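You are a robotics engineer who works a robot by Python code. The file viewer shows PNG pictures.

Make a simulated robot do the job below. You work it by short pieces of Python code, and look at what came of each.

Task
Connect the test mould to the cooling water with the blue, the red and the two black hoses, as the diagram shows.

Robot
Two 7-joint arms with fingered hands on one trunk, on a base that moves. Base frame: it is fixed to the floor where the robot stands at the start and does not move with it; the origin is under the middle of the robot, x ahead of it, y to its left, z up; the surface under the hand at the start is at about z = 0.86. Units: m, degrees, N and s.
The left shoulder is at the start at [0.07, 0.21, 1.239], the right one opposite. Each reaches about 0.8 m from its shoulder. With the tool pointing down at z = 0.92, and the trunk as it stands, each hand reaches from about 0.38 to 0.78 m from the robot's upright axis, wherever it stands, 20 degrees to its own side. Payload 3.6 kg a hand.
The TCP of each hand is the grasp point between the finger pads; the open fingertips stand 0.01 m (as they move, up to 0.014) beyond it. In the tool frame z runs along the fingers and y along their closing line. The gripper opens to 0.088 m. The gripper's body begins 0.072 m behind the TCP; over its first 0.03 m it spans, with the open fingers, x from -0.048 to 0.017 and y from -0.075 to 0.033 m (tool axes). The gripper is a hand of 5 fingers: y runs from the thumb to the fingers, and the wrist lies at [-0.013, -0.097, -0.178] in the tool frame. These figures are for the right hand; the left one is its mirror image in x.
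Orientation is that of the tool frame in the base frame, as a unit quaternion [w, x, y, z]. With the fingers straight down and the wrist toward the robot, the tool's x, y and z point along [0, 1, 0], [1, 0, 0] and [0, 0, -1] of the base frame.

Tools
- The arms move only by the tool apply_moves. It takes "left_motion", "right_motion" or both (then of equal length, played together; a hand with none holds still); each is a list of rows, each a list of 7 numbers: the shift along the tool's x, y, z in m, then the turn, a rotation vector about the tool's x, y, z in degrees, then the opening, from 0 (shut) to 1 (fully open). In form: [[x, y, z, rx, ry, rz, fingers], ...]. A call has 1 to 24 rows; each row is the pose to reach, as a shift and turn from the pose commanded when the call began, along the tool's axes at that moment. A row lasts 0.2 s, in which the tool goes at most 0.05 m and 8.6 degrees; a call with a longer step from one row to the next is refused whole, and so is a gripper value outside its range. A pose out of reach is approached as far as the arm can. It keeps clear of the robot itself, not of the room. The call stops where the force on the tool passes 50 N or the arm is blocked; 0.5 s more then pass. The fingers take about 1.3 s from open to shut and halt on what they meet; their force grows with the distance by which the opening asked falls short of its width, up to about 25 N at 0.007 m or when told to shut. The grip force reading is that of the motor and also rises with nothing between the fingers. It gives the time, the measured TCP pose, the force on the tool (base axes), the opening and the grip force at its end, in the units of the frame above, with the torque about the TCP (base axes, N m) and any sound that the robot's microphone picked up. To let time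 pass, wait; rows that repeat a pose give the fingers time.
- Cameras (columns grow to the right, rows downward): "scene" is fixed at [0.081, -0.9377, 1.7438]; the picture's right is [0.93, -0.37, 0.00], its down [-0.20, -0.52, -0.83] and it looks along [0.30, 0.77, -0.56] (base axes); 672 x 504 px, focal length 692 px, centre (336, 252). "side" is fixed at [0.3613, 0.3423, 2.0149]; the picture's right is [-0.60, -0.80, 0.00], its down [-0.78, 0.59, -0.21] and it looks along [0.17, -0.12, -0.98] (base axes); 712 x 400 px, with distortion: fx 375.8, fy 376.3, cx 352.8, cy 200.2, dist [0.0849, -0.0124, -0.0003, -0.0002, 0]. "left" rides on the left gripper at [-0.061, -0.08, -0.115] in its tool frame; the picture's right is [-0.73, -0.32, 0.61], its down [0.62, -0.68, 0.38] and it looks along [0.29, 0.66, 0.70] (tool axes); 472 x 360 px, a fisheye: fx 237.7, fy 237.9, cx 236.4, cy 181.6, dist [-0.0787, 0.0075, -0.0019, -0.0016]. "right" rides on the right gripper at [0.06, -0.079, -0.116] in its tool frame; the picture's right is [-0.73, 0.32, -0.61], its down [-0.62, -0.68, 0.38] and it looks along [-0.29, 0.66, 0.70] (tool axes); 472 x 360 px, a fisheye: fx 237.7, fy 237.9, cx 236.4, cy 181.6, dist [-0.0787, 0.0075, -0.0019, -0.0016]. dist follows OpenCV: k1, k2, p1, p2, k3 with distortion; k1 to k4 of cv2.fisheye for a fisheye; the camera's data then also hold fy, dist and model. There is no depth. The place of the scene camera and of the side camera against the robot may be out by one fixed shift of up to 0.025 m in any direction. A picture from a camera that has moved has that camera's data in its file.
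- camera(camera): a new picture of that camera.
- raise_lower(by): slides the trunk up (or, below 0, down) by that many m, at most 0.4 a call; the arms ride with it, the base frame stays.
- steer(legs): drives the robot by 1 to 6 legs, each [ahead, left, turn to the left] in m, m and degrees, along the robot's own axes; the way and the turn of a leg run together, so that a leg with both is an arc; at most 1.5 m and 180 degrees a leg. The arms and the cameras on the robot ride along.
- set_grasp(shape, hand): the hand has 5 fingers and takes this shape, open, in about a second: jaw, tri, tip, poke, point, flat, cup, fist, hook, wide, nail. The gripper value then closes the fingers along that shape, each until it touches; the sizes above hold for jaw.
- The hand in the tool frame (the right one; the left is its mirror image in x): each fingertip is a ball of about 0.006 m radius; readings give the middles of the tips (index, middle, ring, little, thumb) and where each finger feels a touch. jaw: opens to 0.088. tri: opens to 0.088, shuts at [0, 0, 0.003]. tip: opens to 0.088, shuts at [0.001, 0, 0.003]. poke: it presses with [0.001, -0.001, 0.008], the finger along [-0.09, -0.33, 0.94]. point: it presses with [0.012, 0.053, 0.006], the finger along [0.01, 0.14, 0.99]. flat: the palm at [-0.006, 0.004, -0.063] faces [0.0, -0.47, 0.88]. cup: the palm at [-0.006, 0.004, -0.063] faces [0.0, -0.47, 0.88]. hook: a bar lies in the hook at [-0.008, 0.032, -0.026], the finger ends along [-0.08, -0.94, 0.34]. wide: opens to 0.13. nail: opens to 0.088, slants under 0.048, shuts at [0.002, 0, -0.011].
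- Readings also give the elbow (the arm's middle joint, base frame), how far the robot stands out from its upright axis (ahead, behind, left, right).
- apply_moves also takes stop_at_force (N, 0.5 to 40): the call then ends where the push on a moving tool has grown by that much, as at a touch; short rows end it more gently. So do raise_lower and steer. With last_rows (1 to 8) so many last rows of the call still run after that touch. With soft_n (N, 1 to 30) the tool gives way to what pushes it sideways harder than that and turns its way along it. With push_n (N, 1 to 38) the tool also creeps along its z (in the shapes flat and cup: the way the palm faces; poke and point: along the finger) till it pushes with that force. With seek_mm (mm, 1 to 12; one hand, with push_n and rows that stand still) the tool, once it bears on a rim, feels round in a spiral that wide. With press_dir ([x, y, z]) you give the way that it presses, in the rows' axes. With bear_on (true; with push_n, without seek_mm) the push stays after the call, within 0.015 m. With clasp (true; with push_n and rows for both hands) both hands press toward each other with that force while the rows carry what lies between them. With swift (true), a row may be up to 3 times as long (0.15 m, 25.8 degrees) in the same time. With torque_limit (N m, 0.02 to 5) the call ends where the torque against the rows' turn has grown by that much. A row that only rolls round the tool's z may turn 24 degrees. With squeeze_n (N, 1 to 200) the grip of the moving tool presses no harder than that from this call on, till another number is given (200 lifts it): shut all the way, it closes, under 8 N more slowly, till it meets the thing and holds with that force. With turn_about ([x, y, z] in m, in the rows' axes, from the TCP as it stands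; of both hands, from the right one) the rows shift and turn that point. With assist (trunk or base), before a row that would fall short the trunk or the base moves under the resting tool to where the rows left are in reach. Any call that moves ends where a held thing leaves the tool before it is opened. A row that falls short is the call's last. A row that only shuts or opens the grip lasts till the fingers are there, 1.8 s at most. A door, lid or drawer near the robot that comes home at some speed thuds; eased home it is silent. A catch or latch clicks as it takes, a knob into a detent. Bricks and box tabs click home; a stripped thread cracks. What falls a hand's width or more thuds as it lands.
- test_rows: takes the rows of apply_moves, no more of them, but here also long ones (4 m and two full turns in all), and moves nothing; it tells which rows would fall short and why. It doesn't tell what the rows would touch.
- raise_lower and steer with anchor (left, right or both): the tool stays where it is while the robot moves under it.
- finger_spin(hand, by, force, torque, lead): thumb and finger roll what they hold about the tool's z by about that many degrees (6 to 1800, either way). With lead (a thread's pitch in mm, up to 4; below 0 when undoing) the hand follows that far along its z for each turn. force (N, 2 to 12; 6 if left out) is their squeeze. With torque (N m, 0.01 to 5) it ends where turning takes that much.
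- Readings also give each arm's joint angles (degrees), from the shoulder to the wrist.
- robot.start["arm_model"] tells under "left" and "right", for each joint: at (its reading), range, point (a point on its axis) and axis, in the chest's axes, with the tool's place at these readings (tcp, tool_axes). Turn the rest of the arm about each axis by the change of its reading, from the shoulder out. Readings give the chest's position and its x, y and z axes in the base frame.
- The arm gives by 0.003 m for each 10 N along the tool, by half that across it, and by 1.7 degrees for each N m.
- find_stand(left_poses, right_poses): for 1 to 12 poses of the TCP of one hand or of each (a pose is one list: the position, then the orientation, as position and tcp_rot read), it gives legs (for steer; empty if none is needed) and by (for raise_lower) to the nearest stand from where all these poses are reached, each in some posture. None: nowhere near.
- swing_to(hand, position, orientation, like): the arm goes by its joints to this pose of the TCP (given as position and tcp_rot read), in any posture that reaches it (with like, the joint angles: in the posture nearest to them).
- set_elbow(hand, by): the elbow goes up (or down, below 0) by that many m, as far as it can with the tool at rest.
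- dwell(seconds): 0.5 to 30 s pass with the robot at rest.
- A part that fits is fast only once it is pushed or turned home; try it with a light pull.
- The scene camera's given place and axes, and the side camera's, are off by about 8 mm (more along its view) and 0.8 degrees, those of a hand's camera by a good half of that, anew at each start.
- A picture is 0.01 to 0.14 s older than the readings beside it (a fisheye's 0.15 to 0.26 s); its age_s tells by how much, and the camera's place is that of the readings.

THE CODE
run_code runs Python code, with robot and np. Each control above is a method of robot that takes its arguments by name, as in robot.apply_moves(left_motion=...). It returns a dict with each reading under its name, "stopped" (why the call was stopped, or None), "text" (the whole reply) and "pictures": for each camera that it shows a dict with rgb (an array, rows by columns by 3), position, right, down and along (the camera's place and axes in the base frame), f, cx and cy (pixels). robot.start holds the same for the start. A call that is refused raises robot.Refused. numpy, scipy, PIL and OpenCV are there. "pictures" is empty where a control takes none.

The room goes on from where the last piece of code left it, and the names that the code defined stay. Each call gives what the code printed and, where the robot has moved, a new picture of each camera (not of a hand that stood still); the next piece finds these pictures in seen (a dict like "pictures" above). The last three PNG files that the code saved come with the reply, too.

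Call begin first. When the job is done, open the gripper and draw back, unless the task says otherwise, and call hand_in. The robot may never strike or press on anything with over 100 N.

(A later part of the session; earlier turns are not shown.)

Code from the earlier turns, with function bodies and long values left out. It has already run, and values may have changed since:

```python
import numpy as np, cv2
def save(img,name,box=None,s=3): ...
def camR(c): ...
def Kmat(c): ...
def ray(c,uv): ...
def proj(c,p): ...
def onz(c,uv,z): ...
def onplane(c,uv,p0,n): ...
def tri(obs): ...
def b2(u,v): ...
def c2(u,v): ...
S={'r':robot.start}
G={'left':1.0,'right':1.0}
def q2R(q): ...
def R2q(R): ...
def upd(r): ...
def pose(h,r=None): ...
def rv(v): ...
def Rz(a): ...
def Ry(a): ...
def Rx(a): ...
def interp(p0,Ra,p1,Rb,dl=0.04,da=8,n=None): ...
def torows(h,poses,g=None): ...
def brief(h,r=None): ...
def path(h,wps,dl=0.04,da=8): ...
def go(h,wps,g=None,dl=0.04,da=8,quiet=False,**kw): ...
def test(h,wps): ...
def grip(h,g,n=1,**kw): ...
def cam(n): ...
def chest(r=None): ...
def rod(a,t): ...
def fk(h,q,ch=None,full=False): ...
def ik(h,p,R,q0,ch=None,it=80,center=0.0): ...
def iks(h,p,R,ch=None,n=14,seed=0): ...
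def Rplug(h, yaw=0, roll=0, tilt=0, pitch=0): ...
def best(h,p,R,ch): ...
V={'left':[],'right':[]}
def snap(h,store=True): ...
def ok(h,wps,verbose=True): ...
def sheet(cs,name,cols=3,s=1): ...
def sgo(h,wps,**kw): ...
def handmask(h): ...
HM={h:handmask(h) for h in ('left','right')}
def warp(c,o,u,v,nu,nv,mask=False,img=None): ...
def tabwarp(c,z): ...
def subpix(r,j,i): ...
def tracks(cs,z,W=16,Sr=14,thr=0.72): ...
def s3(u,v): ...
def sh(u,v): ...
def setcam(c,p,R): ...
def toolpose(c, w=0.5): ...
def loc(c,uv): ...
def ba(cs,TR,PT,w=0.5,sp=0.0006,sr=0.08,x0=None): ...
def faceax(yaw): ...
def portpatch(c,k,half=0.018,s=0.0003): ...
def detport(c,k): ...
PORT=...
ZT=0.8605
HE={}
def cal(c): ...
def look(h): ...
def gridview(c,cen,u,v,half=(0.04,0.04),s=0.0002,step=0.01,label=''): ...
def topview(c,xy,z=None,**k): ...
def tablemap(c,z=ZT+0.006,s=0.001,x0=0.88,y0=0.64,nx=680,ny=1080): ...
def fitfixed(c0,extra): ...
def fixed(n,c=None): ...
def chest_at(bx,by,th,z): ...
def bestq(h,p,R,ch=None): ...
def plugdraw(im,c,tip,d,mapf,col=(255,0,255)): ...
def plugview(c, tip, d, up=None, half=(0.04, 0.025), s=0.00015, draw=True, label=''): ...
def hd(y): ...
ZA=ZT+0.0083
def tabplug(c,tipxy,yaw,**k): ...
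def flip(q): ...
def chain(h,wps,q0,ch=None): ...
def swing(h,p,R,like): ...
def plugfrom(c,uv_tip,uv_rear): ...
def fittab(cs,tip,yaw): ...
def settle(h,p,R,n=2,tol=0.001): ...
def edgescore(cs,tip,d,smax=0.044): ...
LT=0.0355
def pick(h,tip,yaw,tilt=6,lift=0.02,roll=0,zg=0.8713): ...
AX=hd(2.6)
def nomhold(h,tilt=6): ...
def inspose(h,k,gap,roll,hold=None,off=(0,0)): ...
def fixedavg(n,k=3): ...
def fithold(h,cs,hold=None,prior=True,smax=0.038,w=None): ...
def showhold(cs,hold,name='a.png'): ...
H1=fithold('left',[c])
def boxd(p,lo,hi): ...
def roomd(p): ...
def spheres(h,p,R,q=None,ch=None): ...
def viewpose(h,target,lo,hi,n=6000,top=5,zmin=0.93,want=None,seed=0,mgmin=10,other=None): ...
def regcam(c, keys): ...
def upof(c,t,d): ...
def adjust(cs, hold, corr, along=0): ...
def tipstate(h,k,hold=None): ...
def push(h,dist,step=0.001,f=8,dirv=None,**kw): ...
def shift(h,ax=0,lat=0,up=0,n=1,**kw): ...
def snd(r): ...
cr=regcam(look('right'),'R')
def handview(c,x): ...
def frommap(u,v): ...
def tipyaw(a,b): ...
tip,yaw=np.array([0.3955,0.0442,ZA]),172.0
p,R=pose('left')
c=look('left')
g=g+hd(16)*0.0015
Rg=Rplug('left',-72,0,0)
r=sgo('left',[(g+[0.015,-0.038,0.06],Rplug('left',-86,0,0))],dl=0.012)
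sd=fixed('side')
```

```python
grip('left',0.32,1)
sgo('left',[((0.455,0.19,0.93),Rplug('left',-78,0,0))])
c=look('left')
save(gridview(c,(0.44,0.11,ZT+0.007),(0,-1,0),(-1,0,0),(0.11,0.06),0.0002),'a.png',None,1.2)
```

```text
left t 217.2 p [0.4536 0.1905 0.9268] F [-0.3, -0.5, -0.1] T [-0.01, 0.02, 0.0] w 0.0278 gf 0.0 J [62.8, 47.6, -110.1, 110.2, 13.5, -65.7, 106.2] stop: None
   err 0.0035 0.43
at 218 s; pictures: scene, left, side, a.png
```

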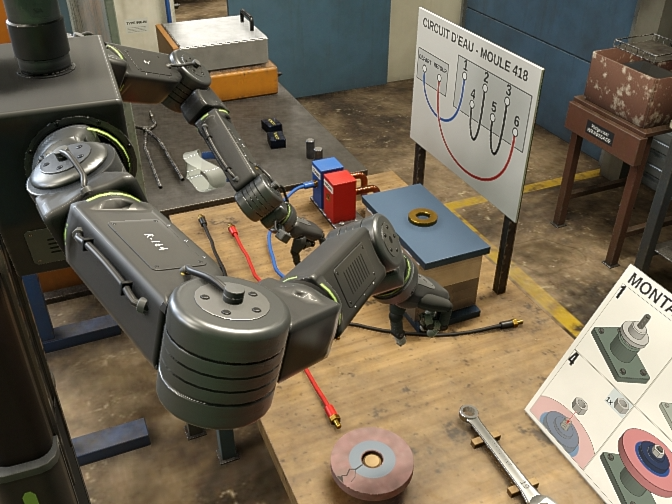

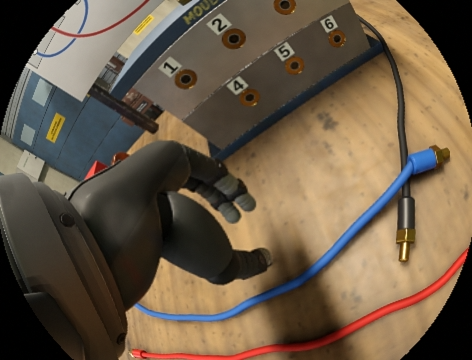

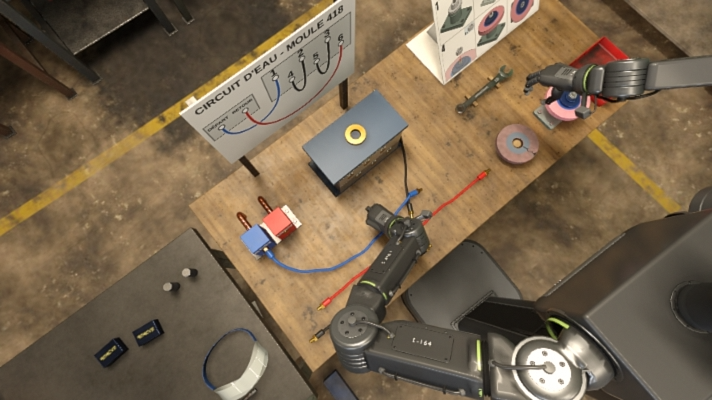

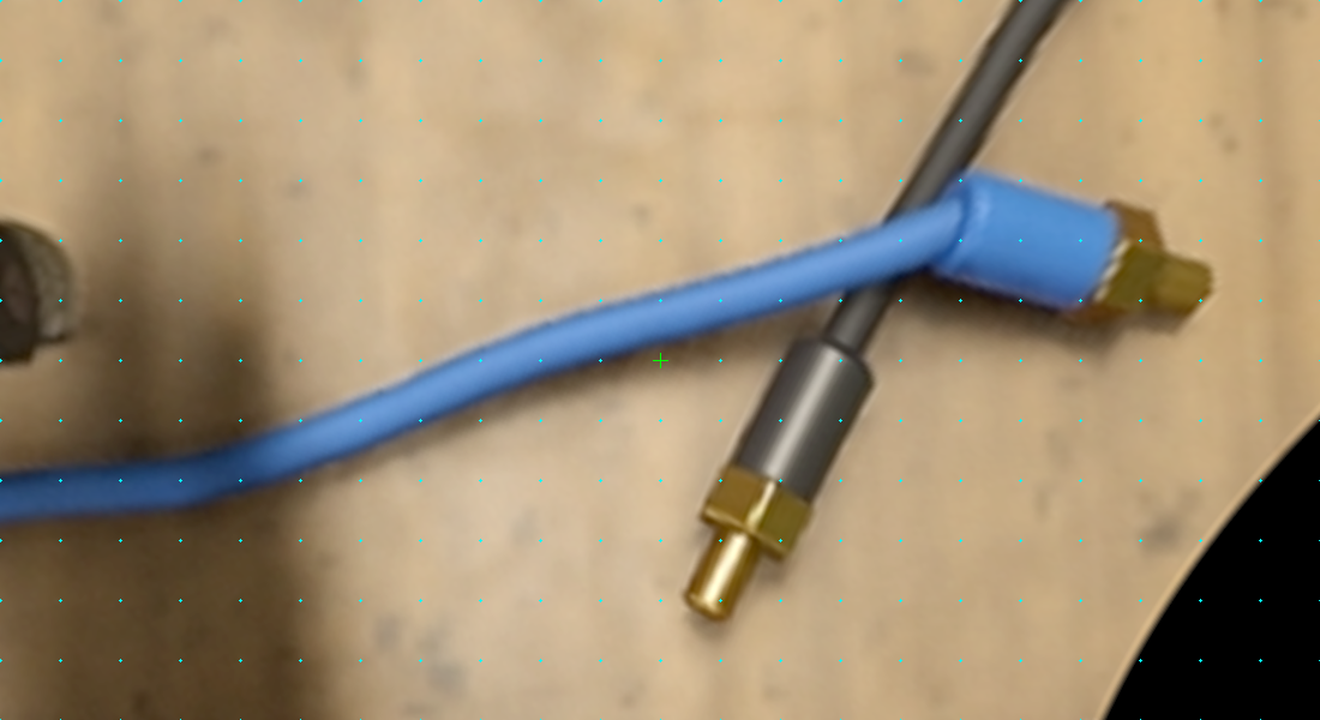

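```python
def hosepick(h,xy,yaw,sq=12,z=0.8690):
    g=np.array([xy[0],xy[1],z]); Rg=Rplug(h,yaw,0,0)
    sgo(h,[(g+[0,0,0.04],Rg),(g+[0,0,0.012],Rg)],quiet=True); settle(h,g+[0,0,0.012],Rg,1)
    r=go(h,[(g-[0,0,0.003],Rg)],dl=0.002,stop_at_force=1.5,quiet=True)
    r=grip(h,0.0,2,squeeze_n=sq); brief(h); print(r.get(h+'_touch'))
    p,R=pose(h); r=go(h,[(p+[0,0,0.015],R)],dl=0.005); print(r.get(h+'_touch'))
    return r
r=hosepick('left',(0.4435,0.124),-74)
```

```text
left t 221.4 p [0.4453 0.1237 0.87  ] F [-0.5, -0.6, 1.5] T [-0.03, -0.02, 0.01] w 0.0278 gf 0.0 J [55.5, 32.1, -109.7, 98.2, 11.3, -71.6, 114.4] stop: stopped in row 8 (left hand): the force on the tool changed by as much as was asked; the commanded pose now lies on the row's line, as far along as the tool got
   err 0.0044 0.32
left t 223.2 p [0.446  0.1232 0.8704] F [-1.5, 1.3, 3.0] T [0.01, 0.04, 0.0] w 0.0 gf 12.8 J [55.5, 32.2, -109.7, 98.3, 11.4, -71.7, 114.3] stop: None
[None, [0.0101, 0.0027, 0.0108], None, None, [-0.0031, -0.0152, 0.0103]]
left t 224.6 p [0.4462 0.1248 0.8848] F [0.1, -0.8, 0.1] T [0.0, 0.02, -0.03] w 0.0 gf 11.7 J [56.6, 33.4, -108.9, 101.2, 12.4, -73.3, 113.3] stop: None
   err 0.0017 0.19
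None
at 225 s; pictures: scene, left, side
```

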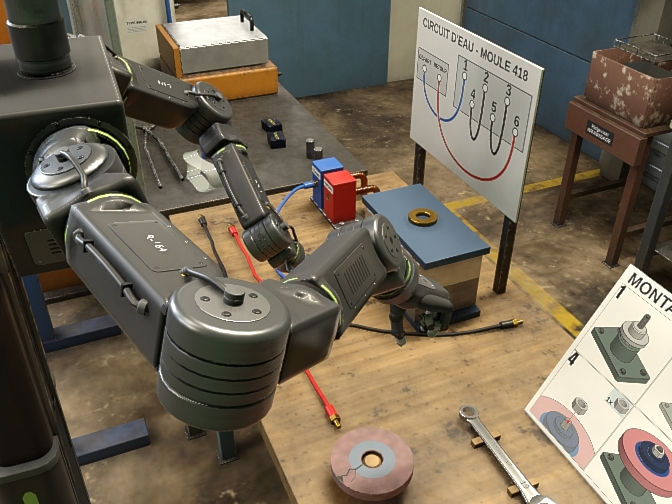

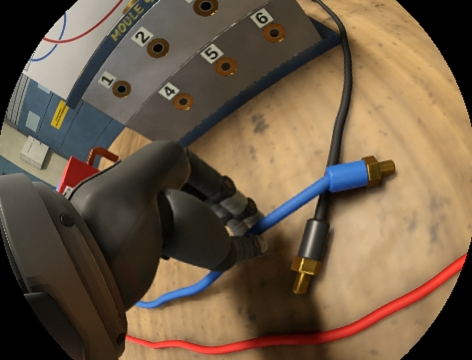

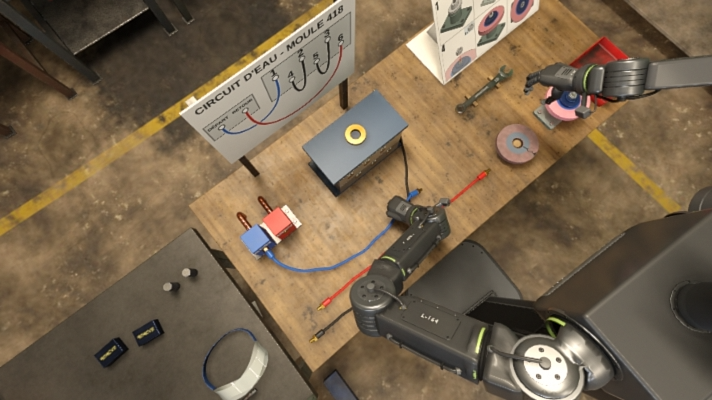

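```python
p,R=pose('left')
r=sgo('left',[(p+[0,0,0.035],R)],dl=0.01)
c=look('left')
r=sgo('left',[(p+[0.015,-0.045,0.035],Rplug('left',-78,0,0))],dl=0.01)
sd=fixed('side'); save(tablemap(sd),'b.png',None,1); save(c['rgb'],'a.png',None,2)
```

```text
left t 225.8 p [0.4443 0.1243 0.9193] F [0.6, 0.1, -0.3] T [0.03, 0.02, -0.02] w 0.0 gf 11.6 J [59.0, 35.9, -107.0, 107.5, 14.8, -77.2, 111.2] stop: None
   err 0.0020 0.00
left t 228.2 p [0.4617 0.0794 0.9218] F [-0.2, 0.8, -0.3] T [0.03, -0.03, -0.01] w 0.0 gf 11.6 J [60.2, 28.7, -106.2, 102.1, 17.3, -76.3, 108.1] stop: None
   err 0.0021 0.12
at 228 s; pictures: scene, left, side, b.png, a.png
```

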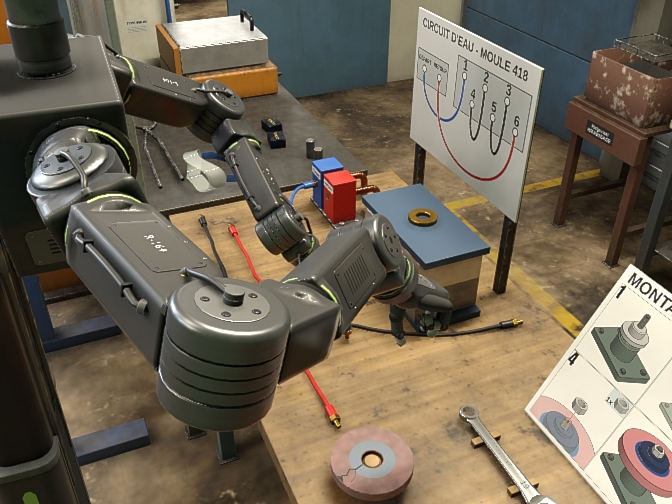

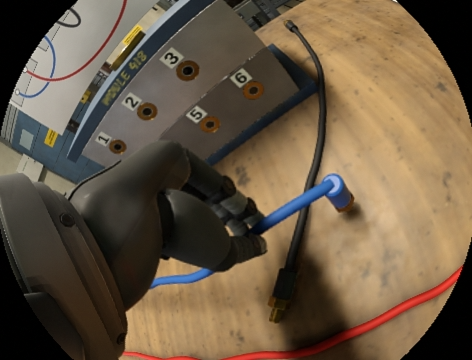

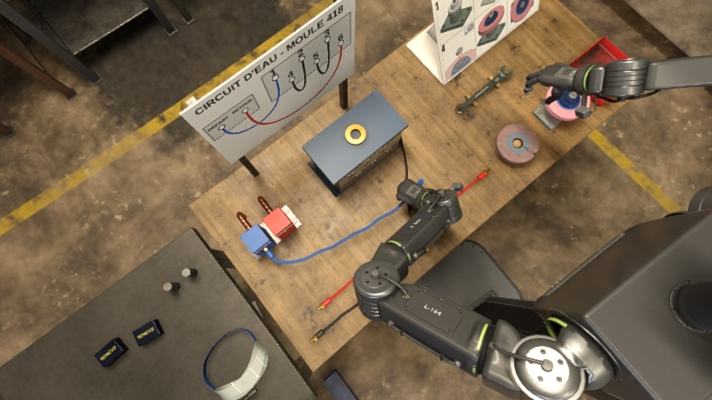

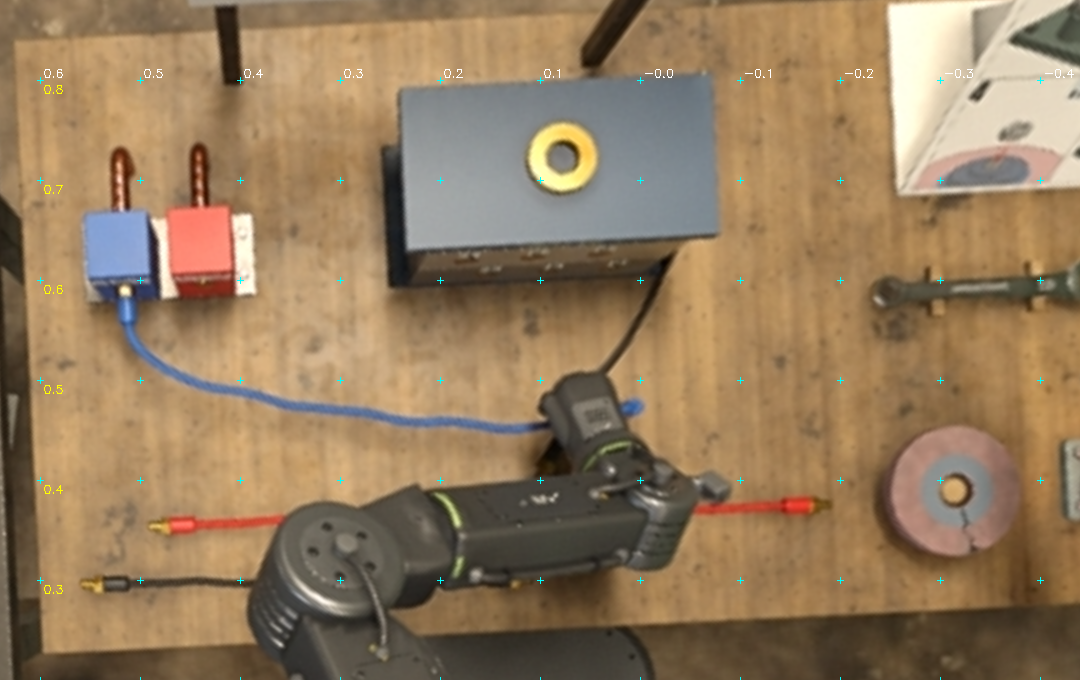

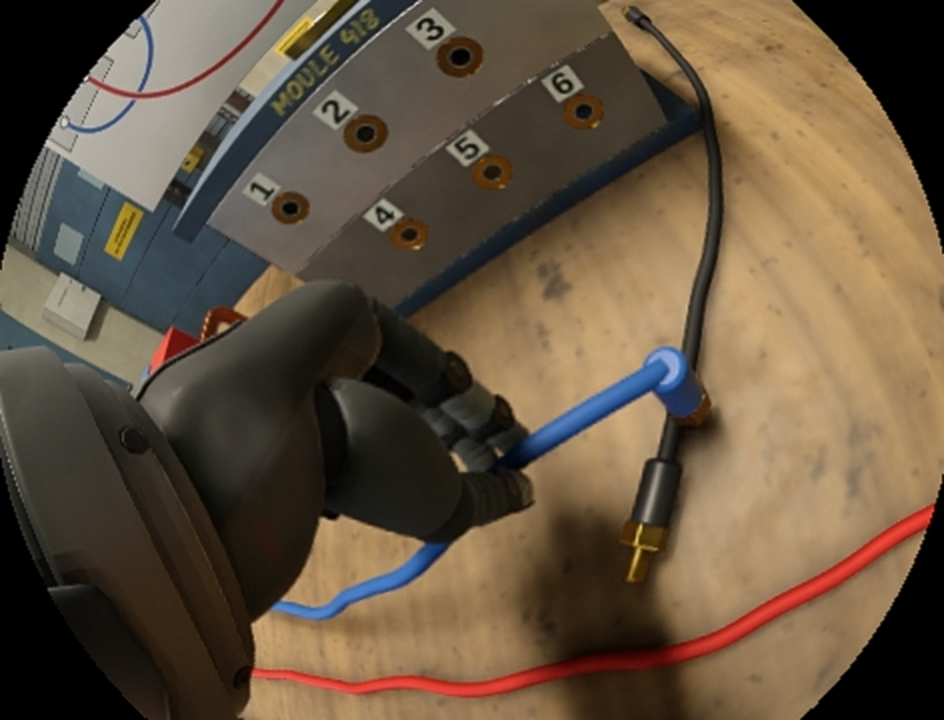

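```python
sgo('left',[((0.46,0.10,0.96),Rplug('left',-80,0,0)),((0.45,0.33,0.98),Rplug('left',-80,0,0))],dl=0.02)
tip,yaw=np.array([0.3975,0.1025,ZA]),153.2
g=tip-hd(yaw)*LT; g[2]=0.8713; Rg=Rplug('right',yaw,0,6)
wp=[((0.45,-0.1,1.03),Rplug('right',130,0,3)),(g+[0,0,0.09],Rg),(g+[0,0,0.045],Rg)]
sgo('right',wp,g=0.38)
c=look('right'); save(tabplug(c,tip,yaw),'a.png',None,1.3)
```

```text
left t 232.4 p [0.4496 0.3323 0.9775] F [-0.6, -0.4, -0.7] T [0.02, 0.02, 0.02] w 0.0 gf 11.8 J [70.0, 72.7, -110.4, 114.3, 19.8, -46.6, 89.0] stop: None
   err 0.0034 0.52
right t 235.8 p [0.4285 0.0877 0.916 ] F [0.0, -1.0, 0.4] T [0.0, -0.06, -0.02] w 0.0339 gf 0.0 J [74.2, 10.1, -123.7, 84.5, -131.2, 18.6, -134.9] stop: None
   err 0.0014 0.28
at 236 s; pictures: scene, right, left, side, a.png
```

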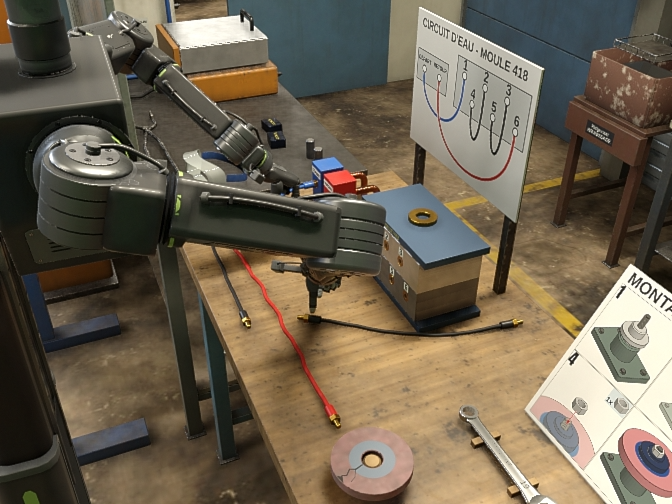

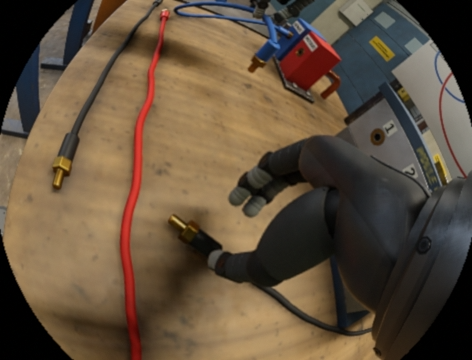

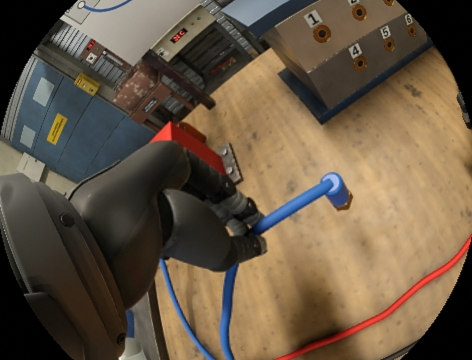

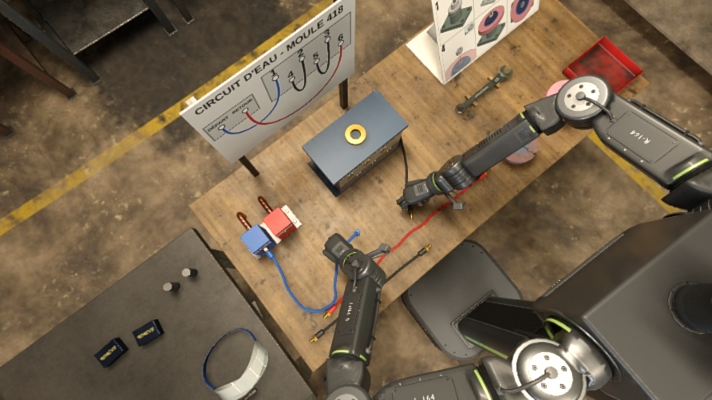

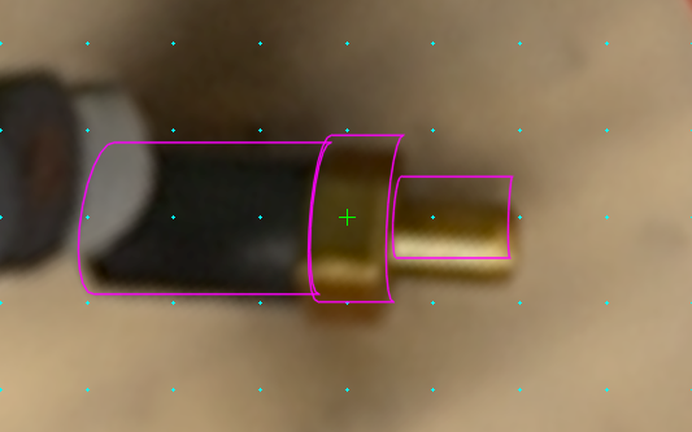

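```python
tip=tip-hd(yaw+90)*0.0022; yaw-=2.5
robot.apply_moves(right_motion=[[0,0,0,0,0,0,G['right']]],squeeze_n=18); 
r=pick('right',tip,yaw,lift=0.015)
r=sgo('right',[((0.44,-0.06,0.887),Rplug('right',165,0,6))],dl=0.015); print(r.get('right_touch'))
r=go('right',[((0.44,-0.06,0.872),Rplug('right',165,0,6))],dl=0.004,stop_at_force=3)
grip('right',0.36,1); p,R=pose('right')
sgo('right',[(p+[0,0,0.07],R),((0.45,-0.15,1.03),Rplug('right',130,0,3)),((0.45,-0.30,1.12),Rplug('right',100,0,0))])
# lay the blue plug down, dragging it so that it points to the right
sgo('left',[((0.45,0.09,0.95),Rplug('left',-82,0,0)),((0.45,0.09,0.922),Rplug('left',-82,0,0))],dl=0.015)
upd(robot.dwell(seconds=1.0))
sgo('left',[((0.45,0.105,0.912),Rplug('left',-82,0,0)),((0.45,0.125,0.895),Rplug('left',-82,0,0)),((0.45,0.14,0.876),Rplug('left',-82,0,0))],dl=0.005)
sd=fixed('side'); save(tablemap(sd),'b.png',None,1)
```

```text
right t 241.5 p [0.4293 0.0874 0.8721] F [-0.6, -0.2, 0.6] T [0.04, 0.0, 0.0] w 0.0098 gf 18.3 J [66.6, 8.5, -122.0, 76.3, -135.6, 16.9, -134.3] stop: None
[[0.007, 0.0078, 0.0041], [-0.0089, 0.0063, 0.0028], None, None, [0.0005, -0.0092, 0.0034]]
right t 242.5 p [0.4299 0.0866 0.8857] F [0.4, 0.7, -0.3] T [-0.04, -0.02, 0.0] w 0.0095 gf 17.8 J [68.3, 9.7, -121.3, 79.6, -135.6, 18.7, -133.7] stop: None
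   err 0.0017 0.00
[[0.0074, 0.008, 0.0042], [-0.0076, 0.0075, 0.0034], None, None, [0.0, -0.009, 0.0028]]
right t 245.0 p [ 0.4386 -0.0606  0.8881] F [0.3, -0.4, 0.3] T [-0.01, 0.0, 0.01] w 0.0095 gf 18.1 J [83.9, 18.4, -147.0, 84.1, -144.6, -10.0, -127.8] stop: None
   err 0.0019 0.29
[[0.0078, 0.0077, 0.0038], [-0.0074, 0.0067, 0.0039], None, None, [-0.0001, -0.009, 0.0031]]
right t 246.4 p [ 0.4408 -0.0572  0.8716] F [-1.0, -0.3, 0.3] T [-0.04, 0.06, 0.0] w 0.0095 gf 18.2 J [81.0, 17.3, -146.5, 80.5, -144.8, -10.5, -128.5] stop: None
   err 0.0029 0.33
right t 251.2 p [ 0.4503 -0.3003  1.1214] F [0.8, 0.0, 0.6] T [-0.01, 0.01, 0.01] w 0.0321 gf 0.0 J [102.6, 82.5, -118.3, 127.5, -126.4, 48.5, -131.1] stop: None
   err 0.0015 0.25
left t 255.8 p [0.4506 0.0899 0.9233] F [0.0, -0.1, -0.5] T [0.03, 0.0, 0.0] w 0.0 gf 11.7 J [60.7, 32.1, -108.0, 106.2, 15.4, -74.4, 106.7] stop: None
   err 0.0014 0.03
left t 260.3 p [0.4478 0.1383 0.8741] F [-0.1, 0.3, -0.3] T [0.05, -0.01, 0.01] w 0.0 gf 12.2 J [57.0, 36.6, -110.8, 100.4, 9.2, -64.8, 108.6] stop: None
   err 0.0034 0.03
at 260 s; pictures: scene, right, left, side, b.png
```

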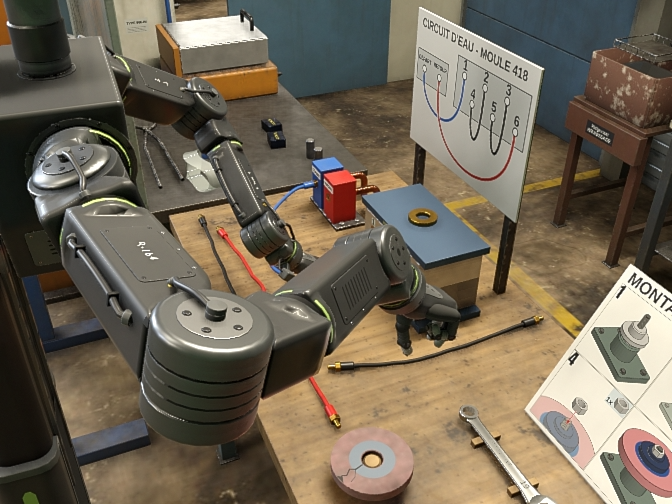

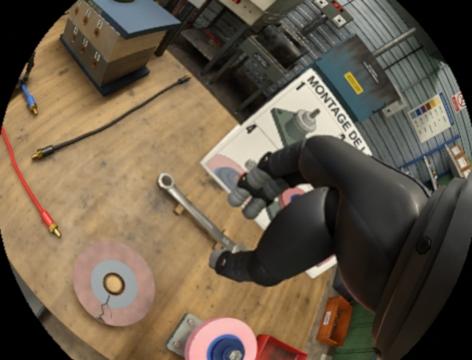

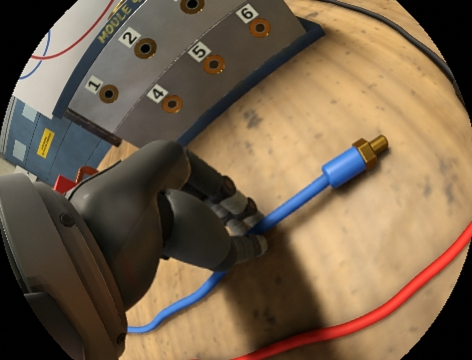

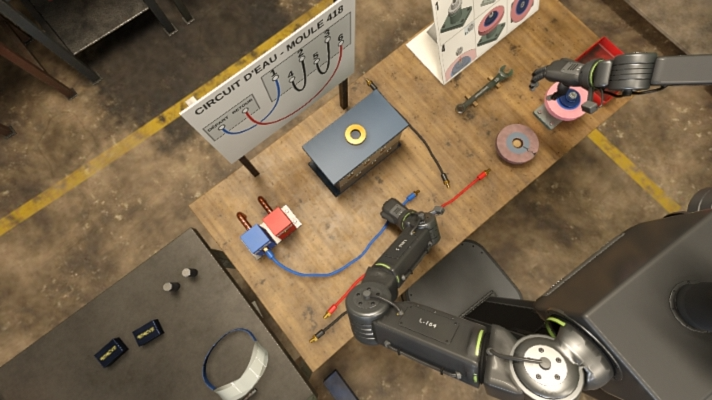

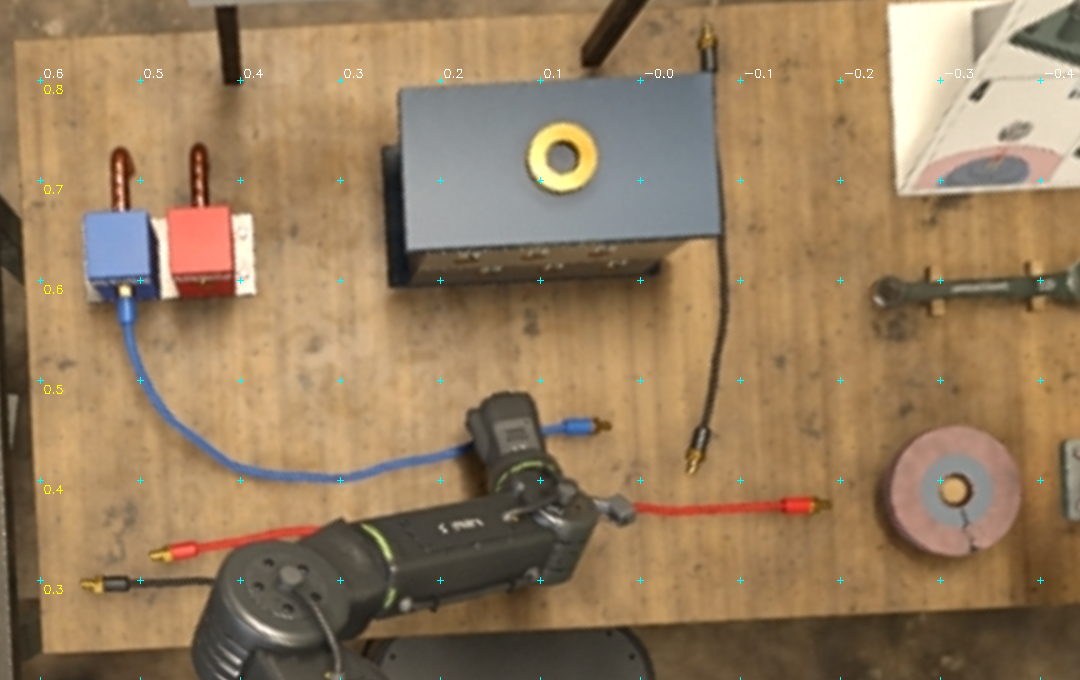

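```python
grip('left',0.36,1); p,R=pose('left'); sgo('left',[(p+[0,0,0.045],R)],dl=0.015,quiet=True)
c0_=look('left')
tip,yaw=tipyaw((612,426),(563,426)); tip,yaw=fittab([c0_],tip,yaw)
g=tip-hd(yaw)*LT; g[2]=0.8713; Rg=Rplug('left',yaw,0,6)
sgo('left',[(g+[0,0,0.04],Rg)]); c=look('left'); tip,yaw=fittab([c],tip,yaw)
sheet([tabplug(c,tip,yaw),tabplug(c0_,tip,yaw)],'a.png',2,1.3)
```

```text
plug [0.4523 0.0303 0.8688] -97.2 score 1093
left t 264.4 p [0.4546 0.0636 0.9094] F [0.0, 0.6, 0.5] T [0.0, 0.02, 0.0] w 0.0327 gf 0.1 J [61.4, 33.1, -110.3, 102.8, 11.9, -55.9, 99.7] stop: None
   err 0.0035 0.53
plug [0.4527 0.0297 0.8688] -96.7 score 785
at 265 s; pictures: scene, left, side, a.png
```

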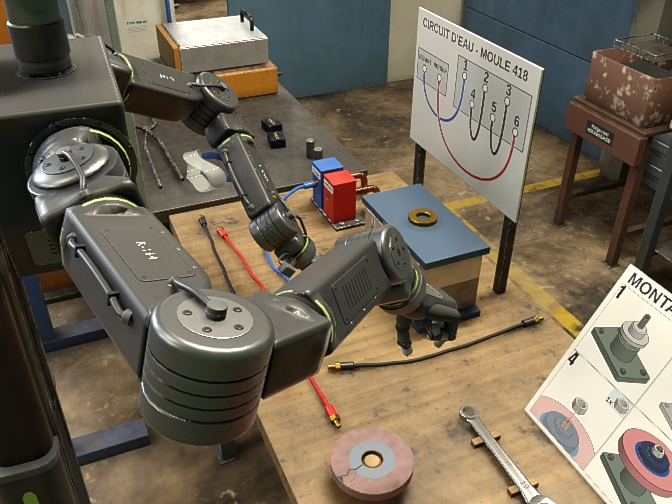

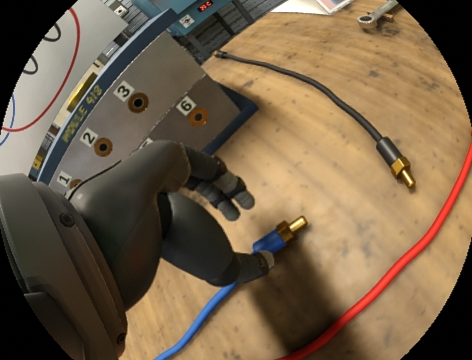

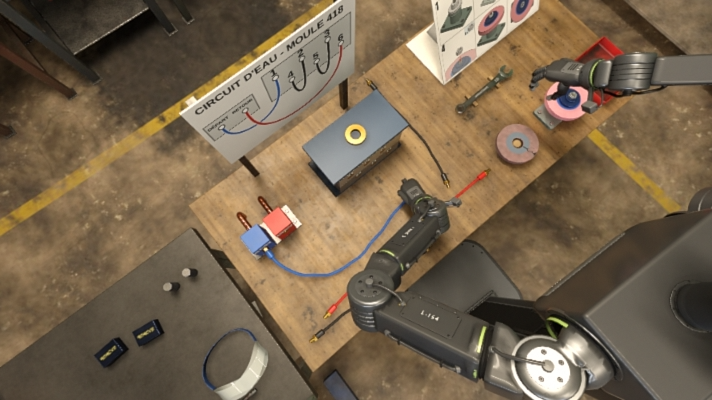

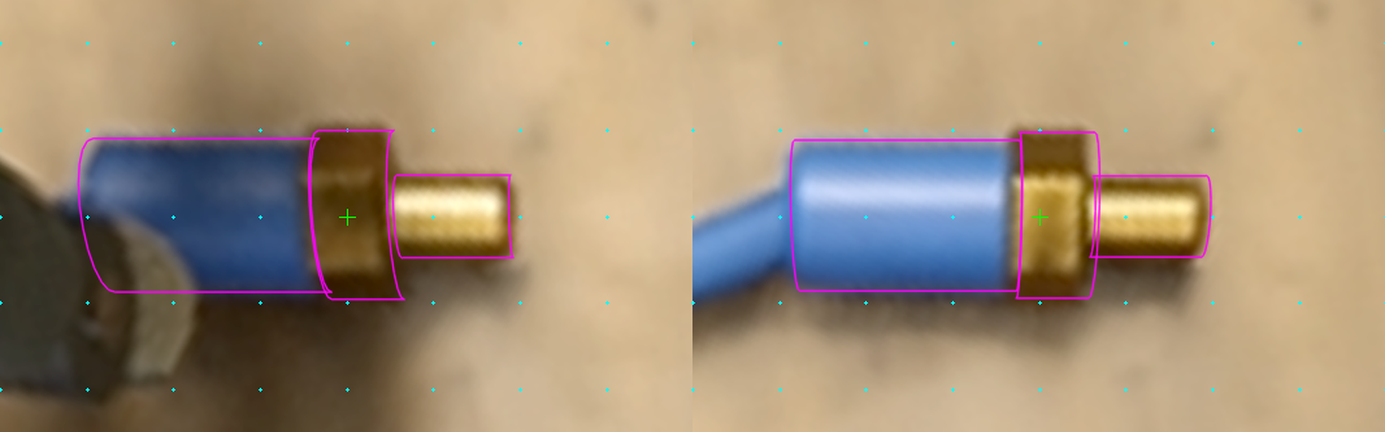

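```python
def setsq(h,n): return upd(robot.apply_moves(**{h+'_motion':[[0,0,0,0,0,0,G[h]]]},squeeze_n=n))
setsq('left',18)
r=pick('left',tip,yaw,lift=0.02,zg=0.8708)
HOLD=nomhold('left'); HOLD=(HOLD[0]+[0,-0.0008,0.001],HOLD[1])
p,R=inspose('left','1',0.028,35)
sgo('left',[((0.46,0.09,0.95),Rplug('left',-70,10,6)),((0.49,0.15,0.975),Rplug('left',-25,30,6)),(p,R)],dl=0.02,da=6); print(S['r'].get('left_touch'))
VP=viewpose('right',PORT['1']-[0.025,0,0],(0.38,-0.2,0.92),(0.58,0.12,1.02),n=20000)
```

```text
left t 269.7 p [0.457  0.064  0.8705] F [-0.1, 1.2, 0.9] T [-0.01, -0.03, 0.0] w 0.0107 gf 17.3 J [57.1, 30.3, -110.6, 94.9, 7.8, -51.8, 102.6] stop: None
[[-0.0076, 0.0067, 0.003], [0.0088, 0.0069, 0.0039], None, None, [0.0005, -0.0075, 0.0024]]
left t 270.9 p [0.457  0.0652 0.8909] F [-0.4, -1.2, -1.0] T [0.01, 0.04, -0.01] w 0.0106 gf 18.0 J [58.9, 32.0, -109.9, 99.0, 9.7, -54.0, 101.1] stop: None
   err 0.0013 0.16
[[-0.0068, 0.0087, 0.0029], [0.0078, 0.007, 0.0028], None, None, [0.0001, -0.0078, 0.0016]]
left t 275.1 p [0.5325 0.1915 0.9771] F [-0.7, -0.2, -0.5] T [0.03, -0.01, 0.01] w 0.0105 gf 18.4 J [69.4, 42.8, -95.3, 88.2, 69.4, -69.4, 146.4] stop: None
   err 0.0011 0.43
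[[-0.0074, 0.0077, 0.0032], [0.0093, 0.0068, 0.0022], None, None, [0.0002, -0.0097, 0.002]]
[0.495 0.091 0.94 ] [54. 50. 21.] dist 0.163 side 0.74 mg 31 [  66.    8. -101.   64.  -96.   49.  -73.]
[0.508 0.116 0.94 ] [52. 46. 18.] dist 0.139 side 0.61 mg 23 [  67.    0. -102.   55.  -97.   52.  -73.]
[0.485 0.117 0.938] [21. 44. 11.] dist 0.145 side 0.63 mg 23 [  70.    1. -110.   68. -106.   55.  -29.]
[0.501 0.08  0.959] [33. 45.  5.] dist 0.167 side 0.67 mg 25 [  76.    3. -112.   64.  -88.   56.  -59.]
[0.484 0.104 0.947] [42. 46. 25.] dist 0.173 side 0.66 mg 32 [  67.   10. -105.   77. -117.   49.  -37.]
at 275 s; pictures: scene, left, side
```

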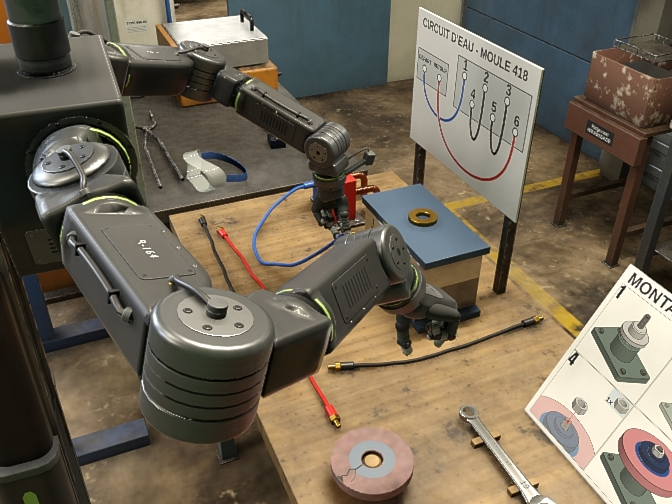

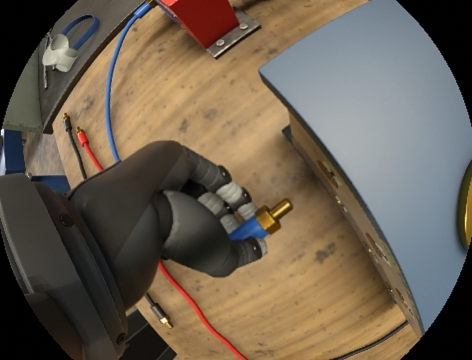

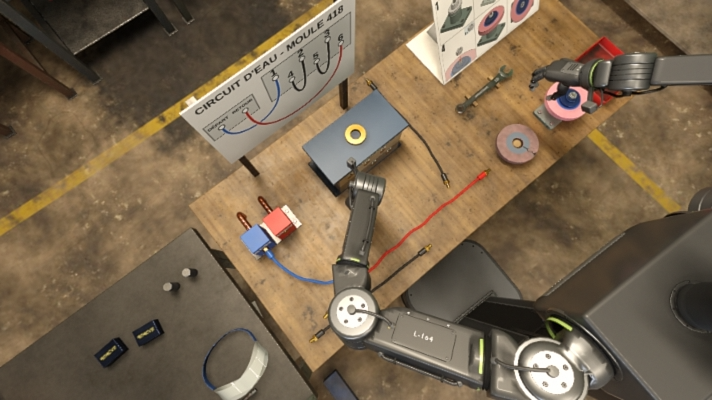

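```python
VP=viewpose('right',PORT['1']-[0.025,0,0],(0.42,-0.08,0.915),(0.56,0.04,0.98),n=20000,top=4)
p_,R_,q_,e_=VP[0]
sgo('right',[((0.46,-0.12,1.02),Rplug('right',90,15,8)),(p_,R_)],dl=0.03)
cr=regcam(look('right'),'24'); c=look('left')
H1=fithold('left',[c,cr],HOLD); showhold([c,cr],H1)
```

```text
[0.477 0.009 0.922] [154.  13.  22.] dist 0.268 side 0.82 mg 21 [  74.   12. -120.   62.  -50.   37.  151.]
[ 0.523 -0.01   0.921] [172.  14. -12.] dist 0.283 side 0.85 mg 21 [  58.   18.  -88.   73. -117.   49.  151.]
[0.494 0.021 0.922] [163.  -8.  14.] dist 0.291 side 0.86 mg 42 [  62.   20. -100.   63.  -53.   33.  123.]
[0.504 0.031 0.92 ] [150.   4.   6.] dist 0.253 side 0.78 mg 12 [  35.   10.  -52.   71. -131.   59.  160.]
NOT OK: right hand would fall short: row 3 (row 3: joint 7 at its end (1 is at the shoulder); short by 0.038 m and 15.0 degrees; another posture of the arm reaches the last pose; with assist the robot looks for a place from which the rows are in reach)
Traceback (most recent call last):
  File "code55", line 4, in <module>
    sgo('right',[((0.46,-0.12,1.02),Rplug('right',90,15,8)),(p_,R_)],dl=0.03)
    ~~~^^^^^^^^^^^^^^^^^^^^^^^^^^^^^^^^^^^^^^^^^^^^^^^^^^^^^^^^^^^^^^^^^^^^^^
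  File "code11", line 3, in sgo
    if not ok(h,wps): raise RuntimeError('not in reach')
                      ^^^^^^^^^^^^^^^^^^^^^^^^^^^^^^^^^^
RuntimeError: not in reach
at 275 s; pictures: scene, side
```

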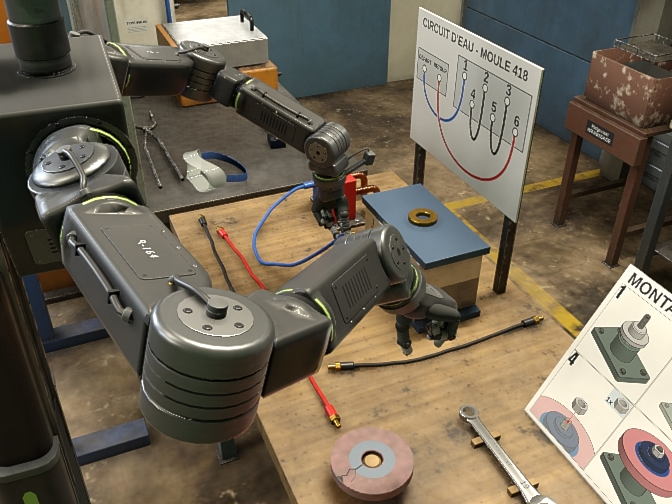

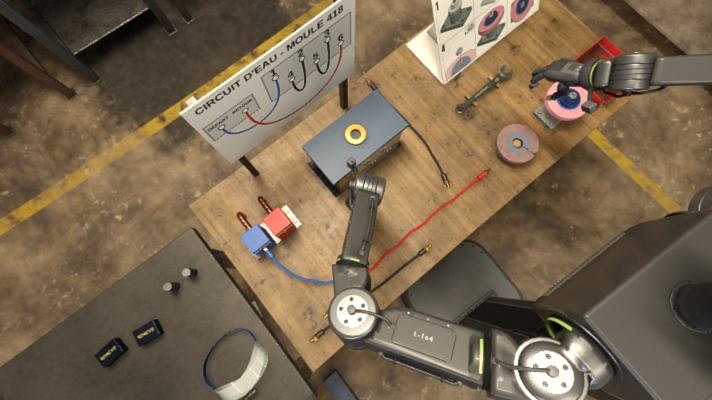

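```python
def seespix(h,p,R,target):
    c0=setcam(V[h][0],p+R@HE[h][0],R@HE[h][1]); uv=proj(c0,target); dv=target-c0['position']
    u,v=uv.astype(int); vis=0<=u<472 and 0<=v<360 and HM[h][v,u]>0
    return uv.round(),vis,np.linalg.norm(dv).round(3),(dv/np.linalg.norm(dv)).round(2)
def clear(h,p,R):
    o='left' if h=='right' else 'right'; OP,Or=spheres(o,*pose(o),S['r'][o+'_joint angles']); P_,r=spheres(h,p,R)
    return round((roomd(P_)-r).min(),3),round((np.linalg.norm(P_[:,None]-OP[None],axis=2)-r[:,None]-Or[None]).min(),3)
tg=PORT['1']-[0.025,0,0]
for p_,e_ in [((0.495,0.06,0.93),(54,50,21)),((0.50,0.05,0.925),(70,45,21)),((0.50,0.04,0.925),(90,35,20)),((0.50,0.04,0.925),(110,20,20)),((0.50,0.05,0.925),(40,60,10))]:
    p_=np.array(p_); R_=Rplug('right',*e_); print(p_,e_,seespix('right',p_,R_,tg),clear('right',p_,R_),ok('right',[((0.46,-0.12,1.02),Rplug('right',80,20,8)),(p_,R_)],False))
```

```text
[0.495 0.06  0.93 ] (54, 50, 21) (array([ 26., 156.]), np.True_, np.float64(0.18), array([ 0.14,  0.83, -0.53])) (np.float64(0.034), np.float64(0.095)) True
[0.5   0.05  0.925] (70, 45, 21) (array([ 33., 100.]), np.True_, np.float64(0.173), array([ 0.17,  0.82, -0.55])) (np.float64(0.025), np.float64(0.092)) True
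[0.5   0.04  0.925] (90, 35, 20) (array([90., 25.]), np.True_, np.float64(0.178), array([ 0.33,  0.76, -0.56])) (np.float64(0.02), np.float64(0.082)) True
[0.5   0.04  0.925] (110, 20, 20) (array([178.,   7.]), np.True_, np.float64(0.203), array([ 0.5 ,  0.72, -0.48])) (np.float64(0.022), np.float64(0.099)) True
[0.5   0.05  0.925] (40, 60, 10) (array([ 13., 202.]), np.True_, np.float64(0.188), array([-0.03,  0.91, -0.41])) (np.float64(-0.002), np.float64(0.104)) True
at 275 s; pictures: scene, side
```

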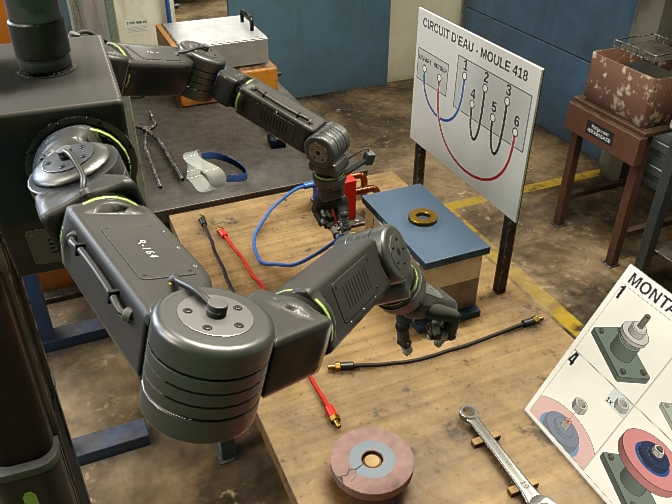

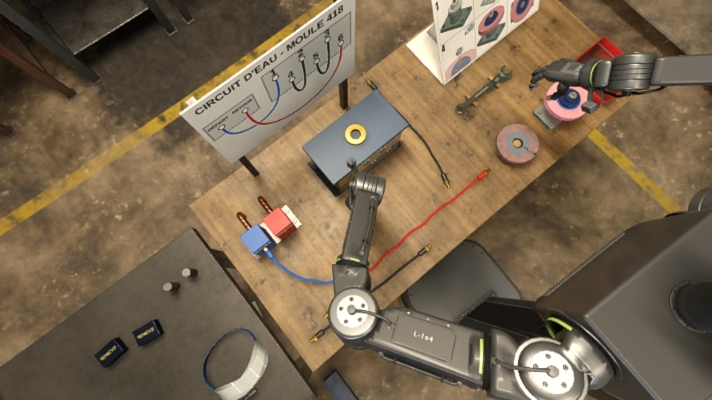

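```python
p_=np.array((0.485,0.06,0.935)); R_=Rplug('right',62,42,22); print(seespix('right',p_,R_,tg),clear('right',p_,R_))
sgo('right',[((0.46,-0.12,1.02),Rplug('right',80,20,8)),(p_,R_)],dl=0.03)
cr=regcam(look('right'),'12'); c=look('left')
H1=fithold('left',[c,cr],HOLD); showhold([c,cr],H1)
```

```text
(array([ 42., 108.]), np.True_, np.float64(0.181), array([ 0.29,  0.75, -0.59])) (np.float64(0.05), np.float64(0.081))
right t 278.5 p [0.4844 0.0618 0.9361] F [0.2, 0.5, -0.2] T [0.0, -0.01, -0.01] w 0.0321 gf 0.1 J [67.4, 14.1, -104.0, 74.9, -106.3, 48.9, -71.4] stop: None
   err 0.0022 0.16
 reg 1 0.87 [-0.0649  1.8584 -1.9123]
 reg 2 0.86 [-0.0053  0.151  -1.2856]
hold tip [-0.0304  0.0021  0.0098] dir [-0.9674  0.1115  0.2272] | world tip [0.5652 0.192  0.9709] yaw 3.4 pitch -9.7 score 2022
at 279 s; pictures: scene, right, side, a.png
```

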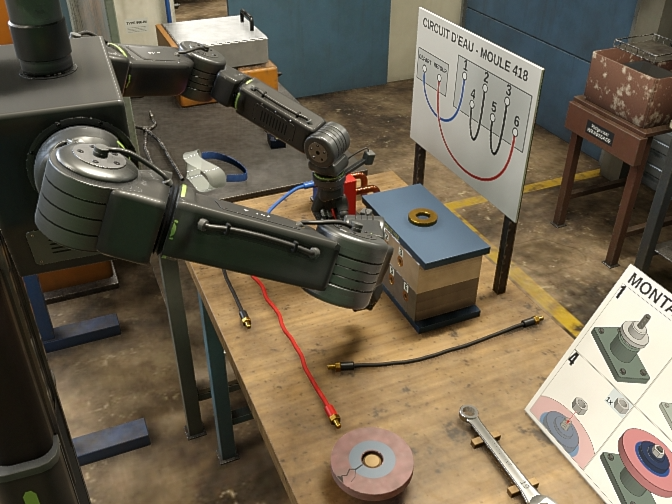

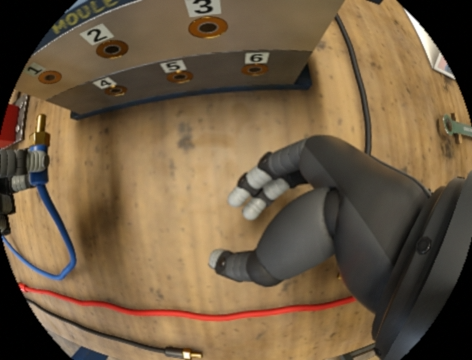

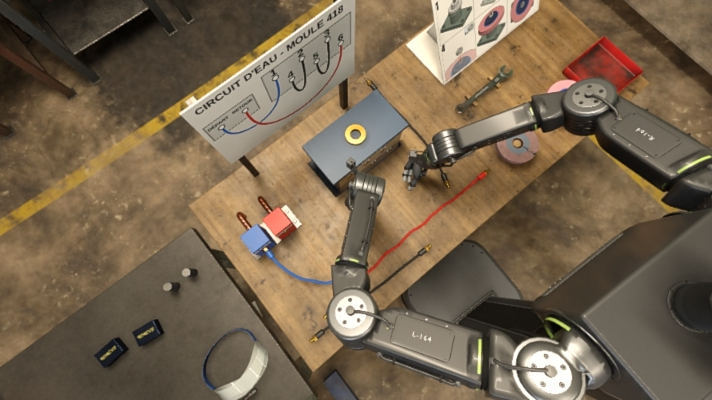

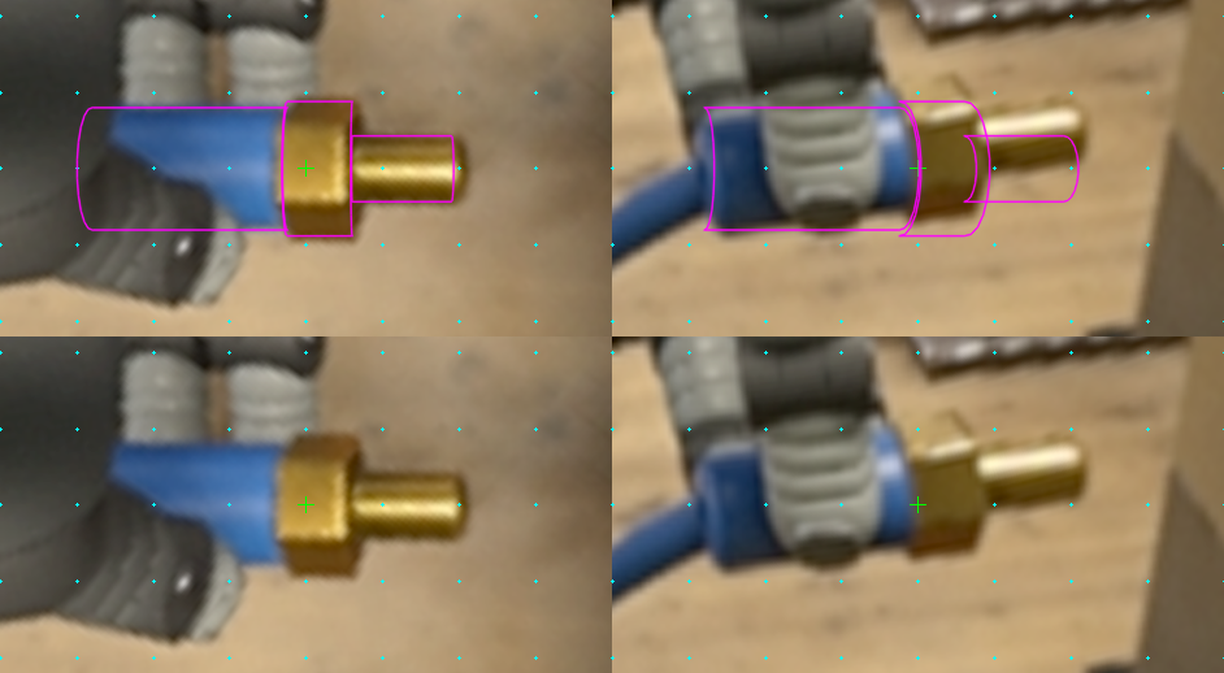

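```python
HOLD=adjust([c,cr],H1,[(-0.2,0),(4.6,0.2)],1.0)
def approach(h,k,roll,gap=0.004):
    p,R=inspose(h,k,gap+0.008,roll); sgo(h,[(p,R)],dl=0.008,da=3,quiet=True)
    p,R=inspose(h,k,gap+0.004,roll); go(h,[(p,R)],quiet=True); tipstate(h,k)
    p,R=inspose(h,k,gap,roll); go(h,[(p,R)],quiet=True); tipstate(h,k)
def checkviews(h,k,reg):
    o='left' if h=='right' else 'right'
    co=regcam(look(o),reg); c=look(h); showhold([c,co],HOLD)
    e=c['tp']+c['tR']@HOLD[0]-PORT[k]; print('tip-port: depth %.1f lat %.1f up %.1f'%(e@AX*1e3,e@hd(92.6)*1e3,e[2]*1e3),S['r'].get(h+'_touch'))
    return c,co
approach('left','1',35)
c,cr=checkviews('left','1','12')
```

```text
hold (array([-0.0328, -0.0008,  0.0054]), array([-0.9924,  0.0391,  0.1163])) | world tip [0.5671 0.1923 0.9763] yaw 3.7 pitch -1.9
depth -9.6 lat -1.7 up -0.2 F [-0.6  0.   0.7] w 0.011 stop: None sound: None
depth -2.2 lat 0.8 up -0.1 F [-0.5 -0.3 -0.6] w 0.011 stop: None sound: None
 reg 1 0.69 [-0.0261  0.7482 -2.0296]
 reg 2 0.84 [ 0.0151 -0.4328 -1.2196]
tip-port: depth -2.5 lat 0.8 up 0.5 [[-0.0055, 0.0065, 0.0032], [0.0102, 0.007, 0.0028], None, None, [0.0012, -0.0091, 0.0022]]
at 283 s; pictures: scene, left, side, a.png
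```

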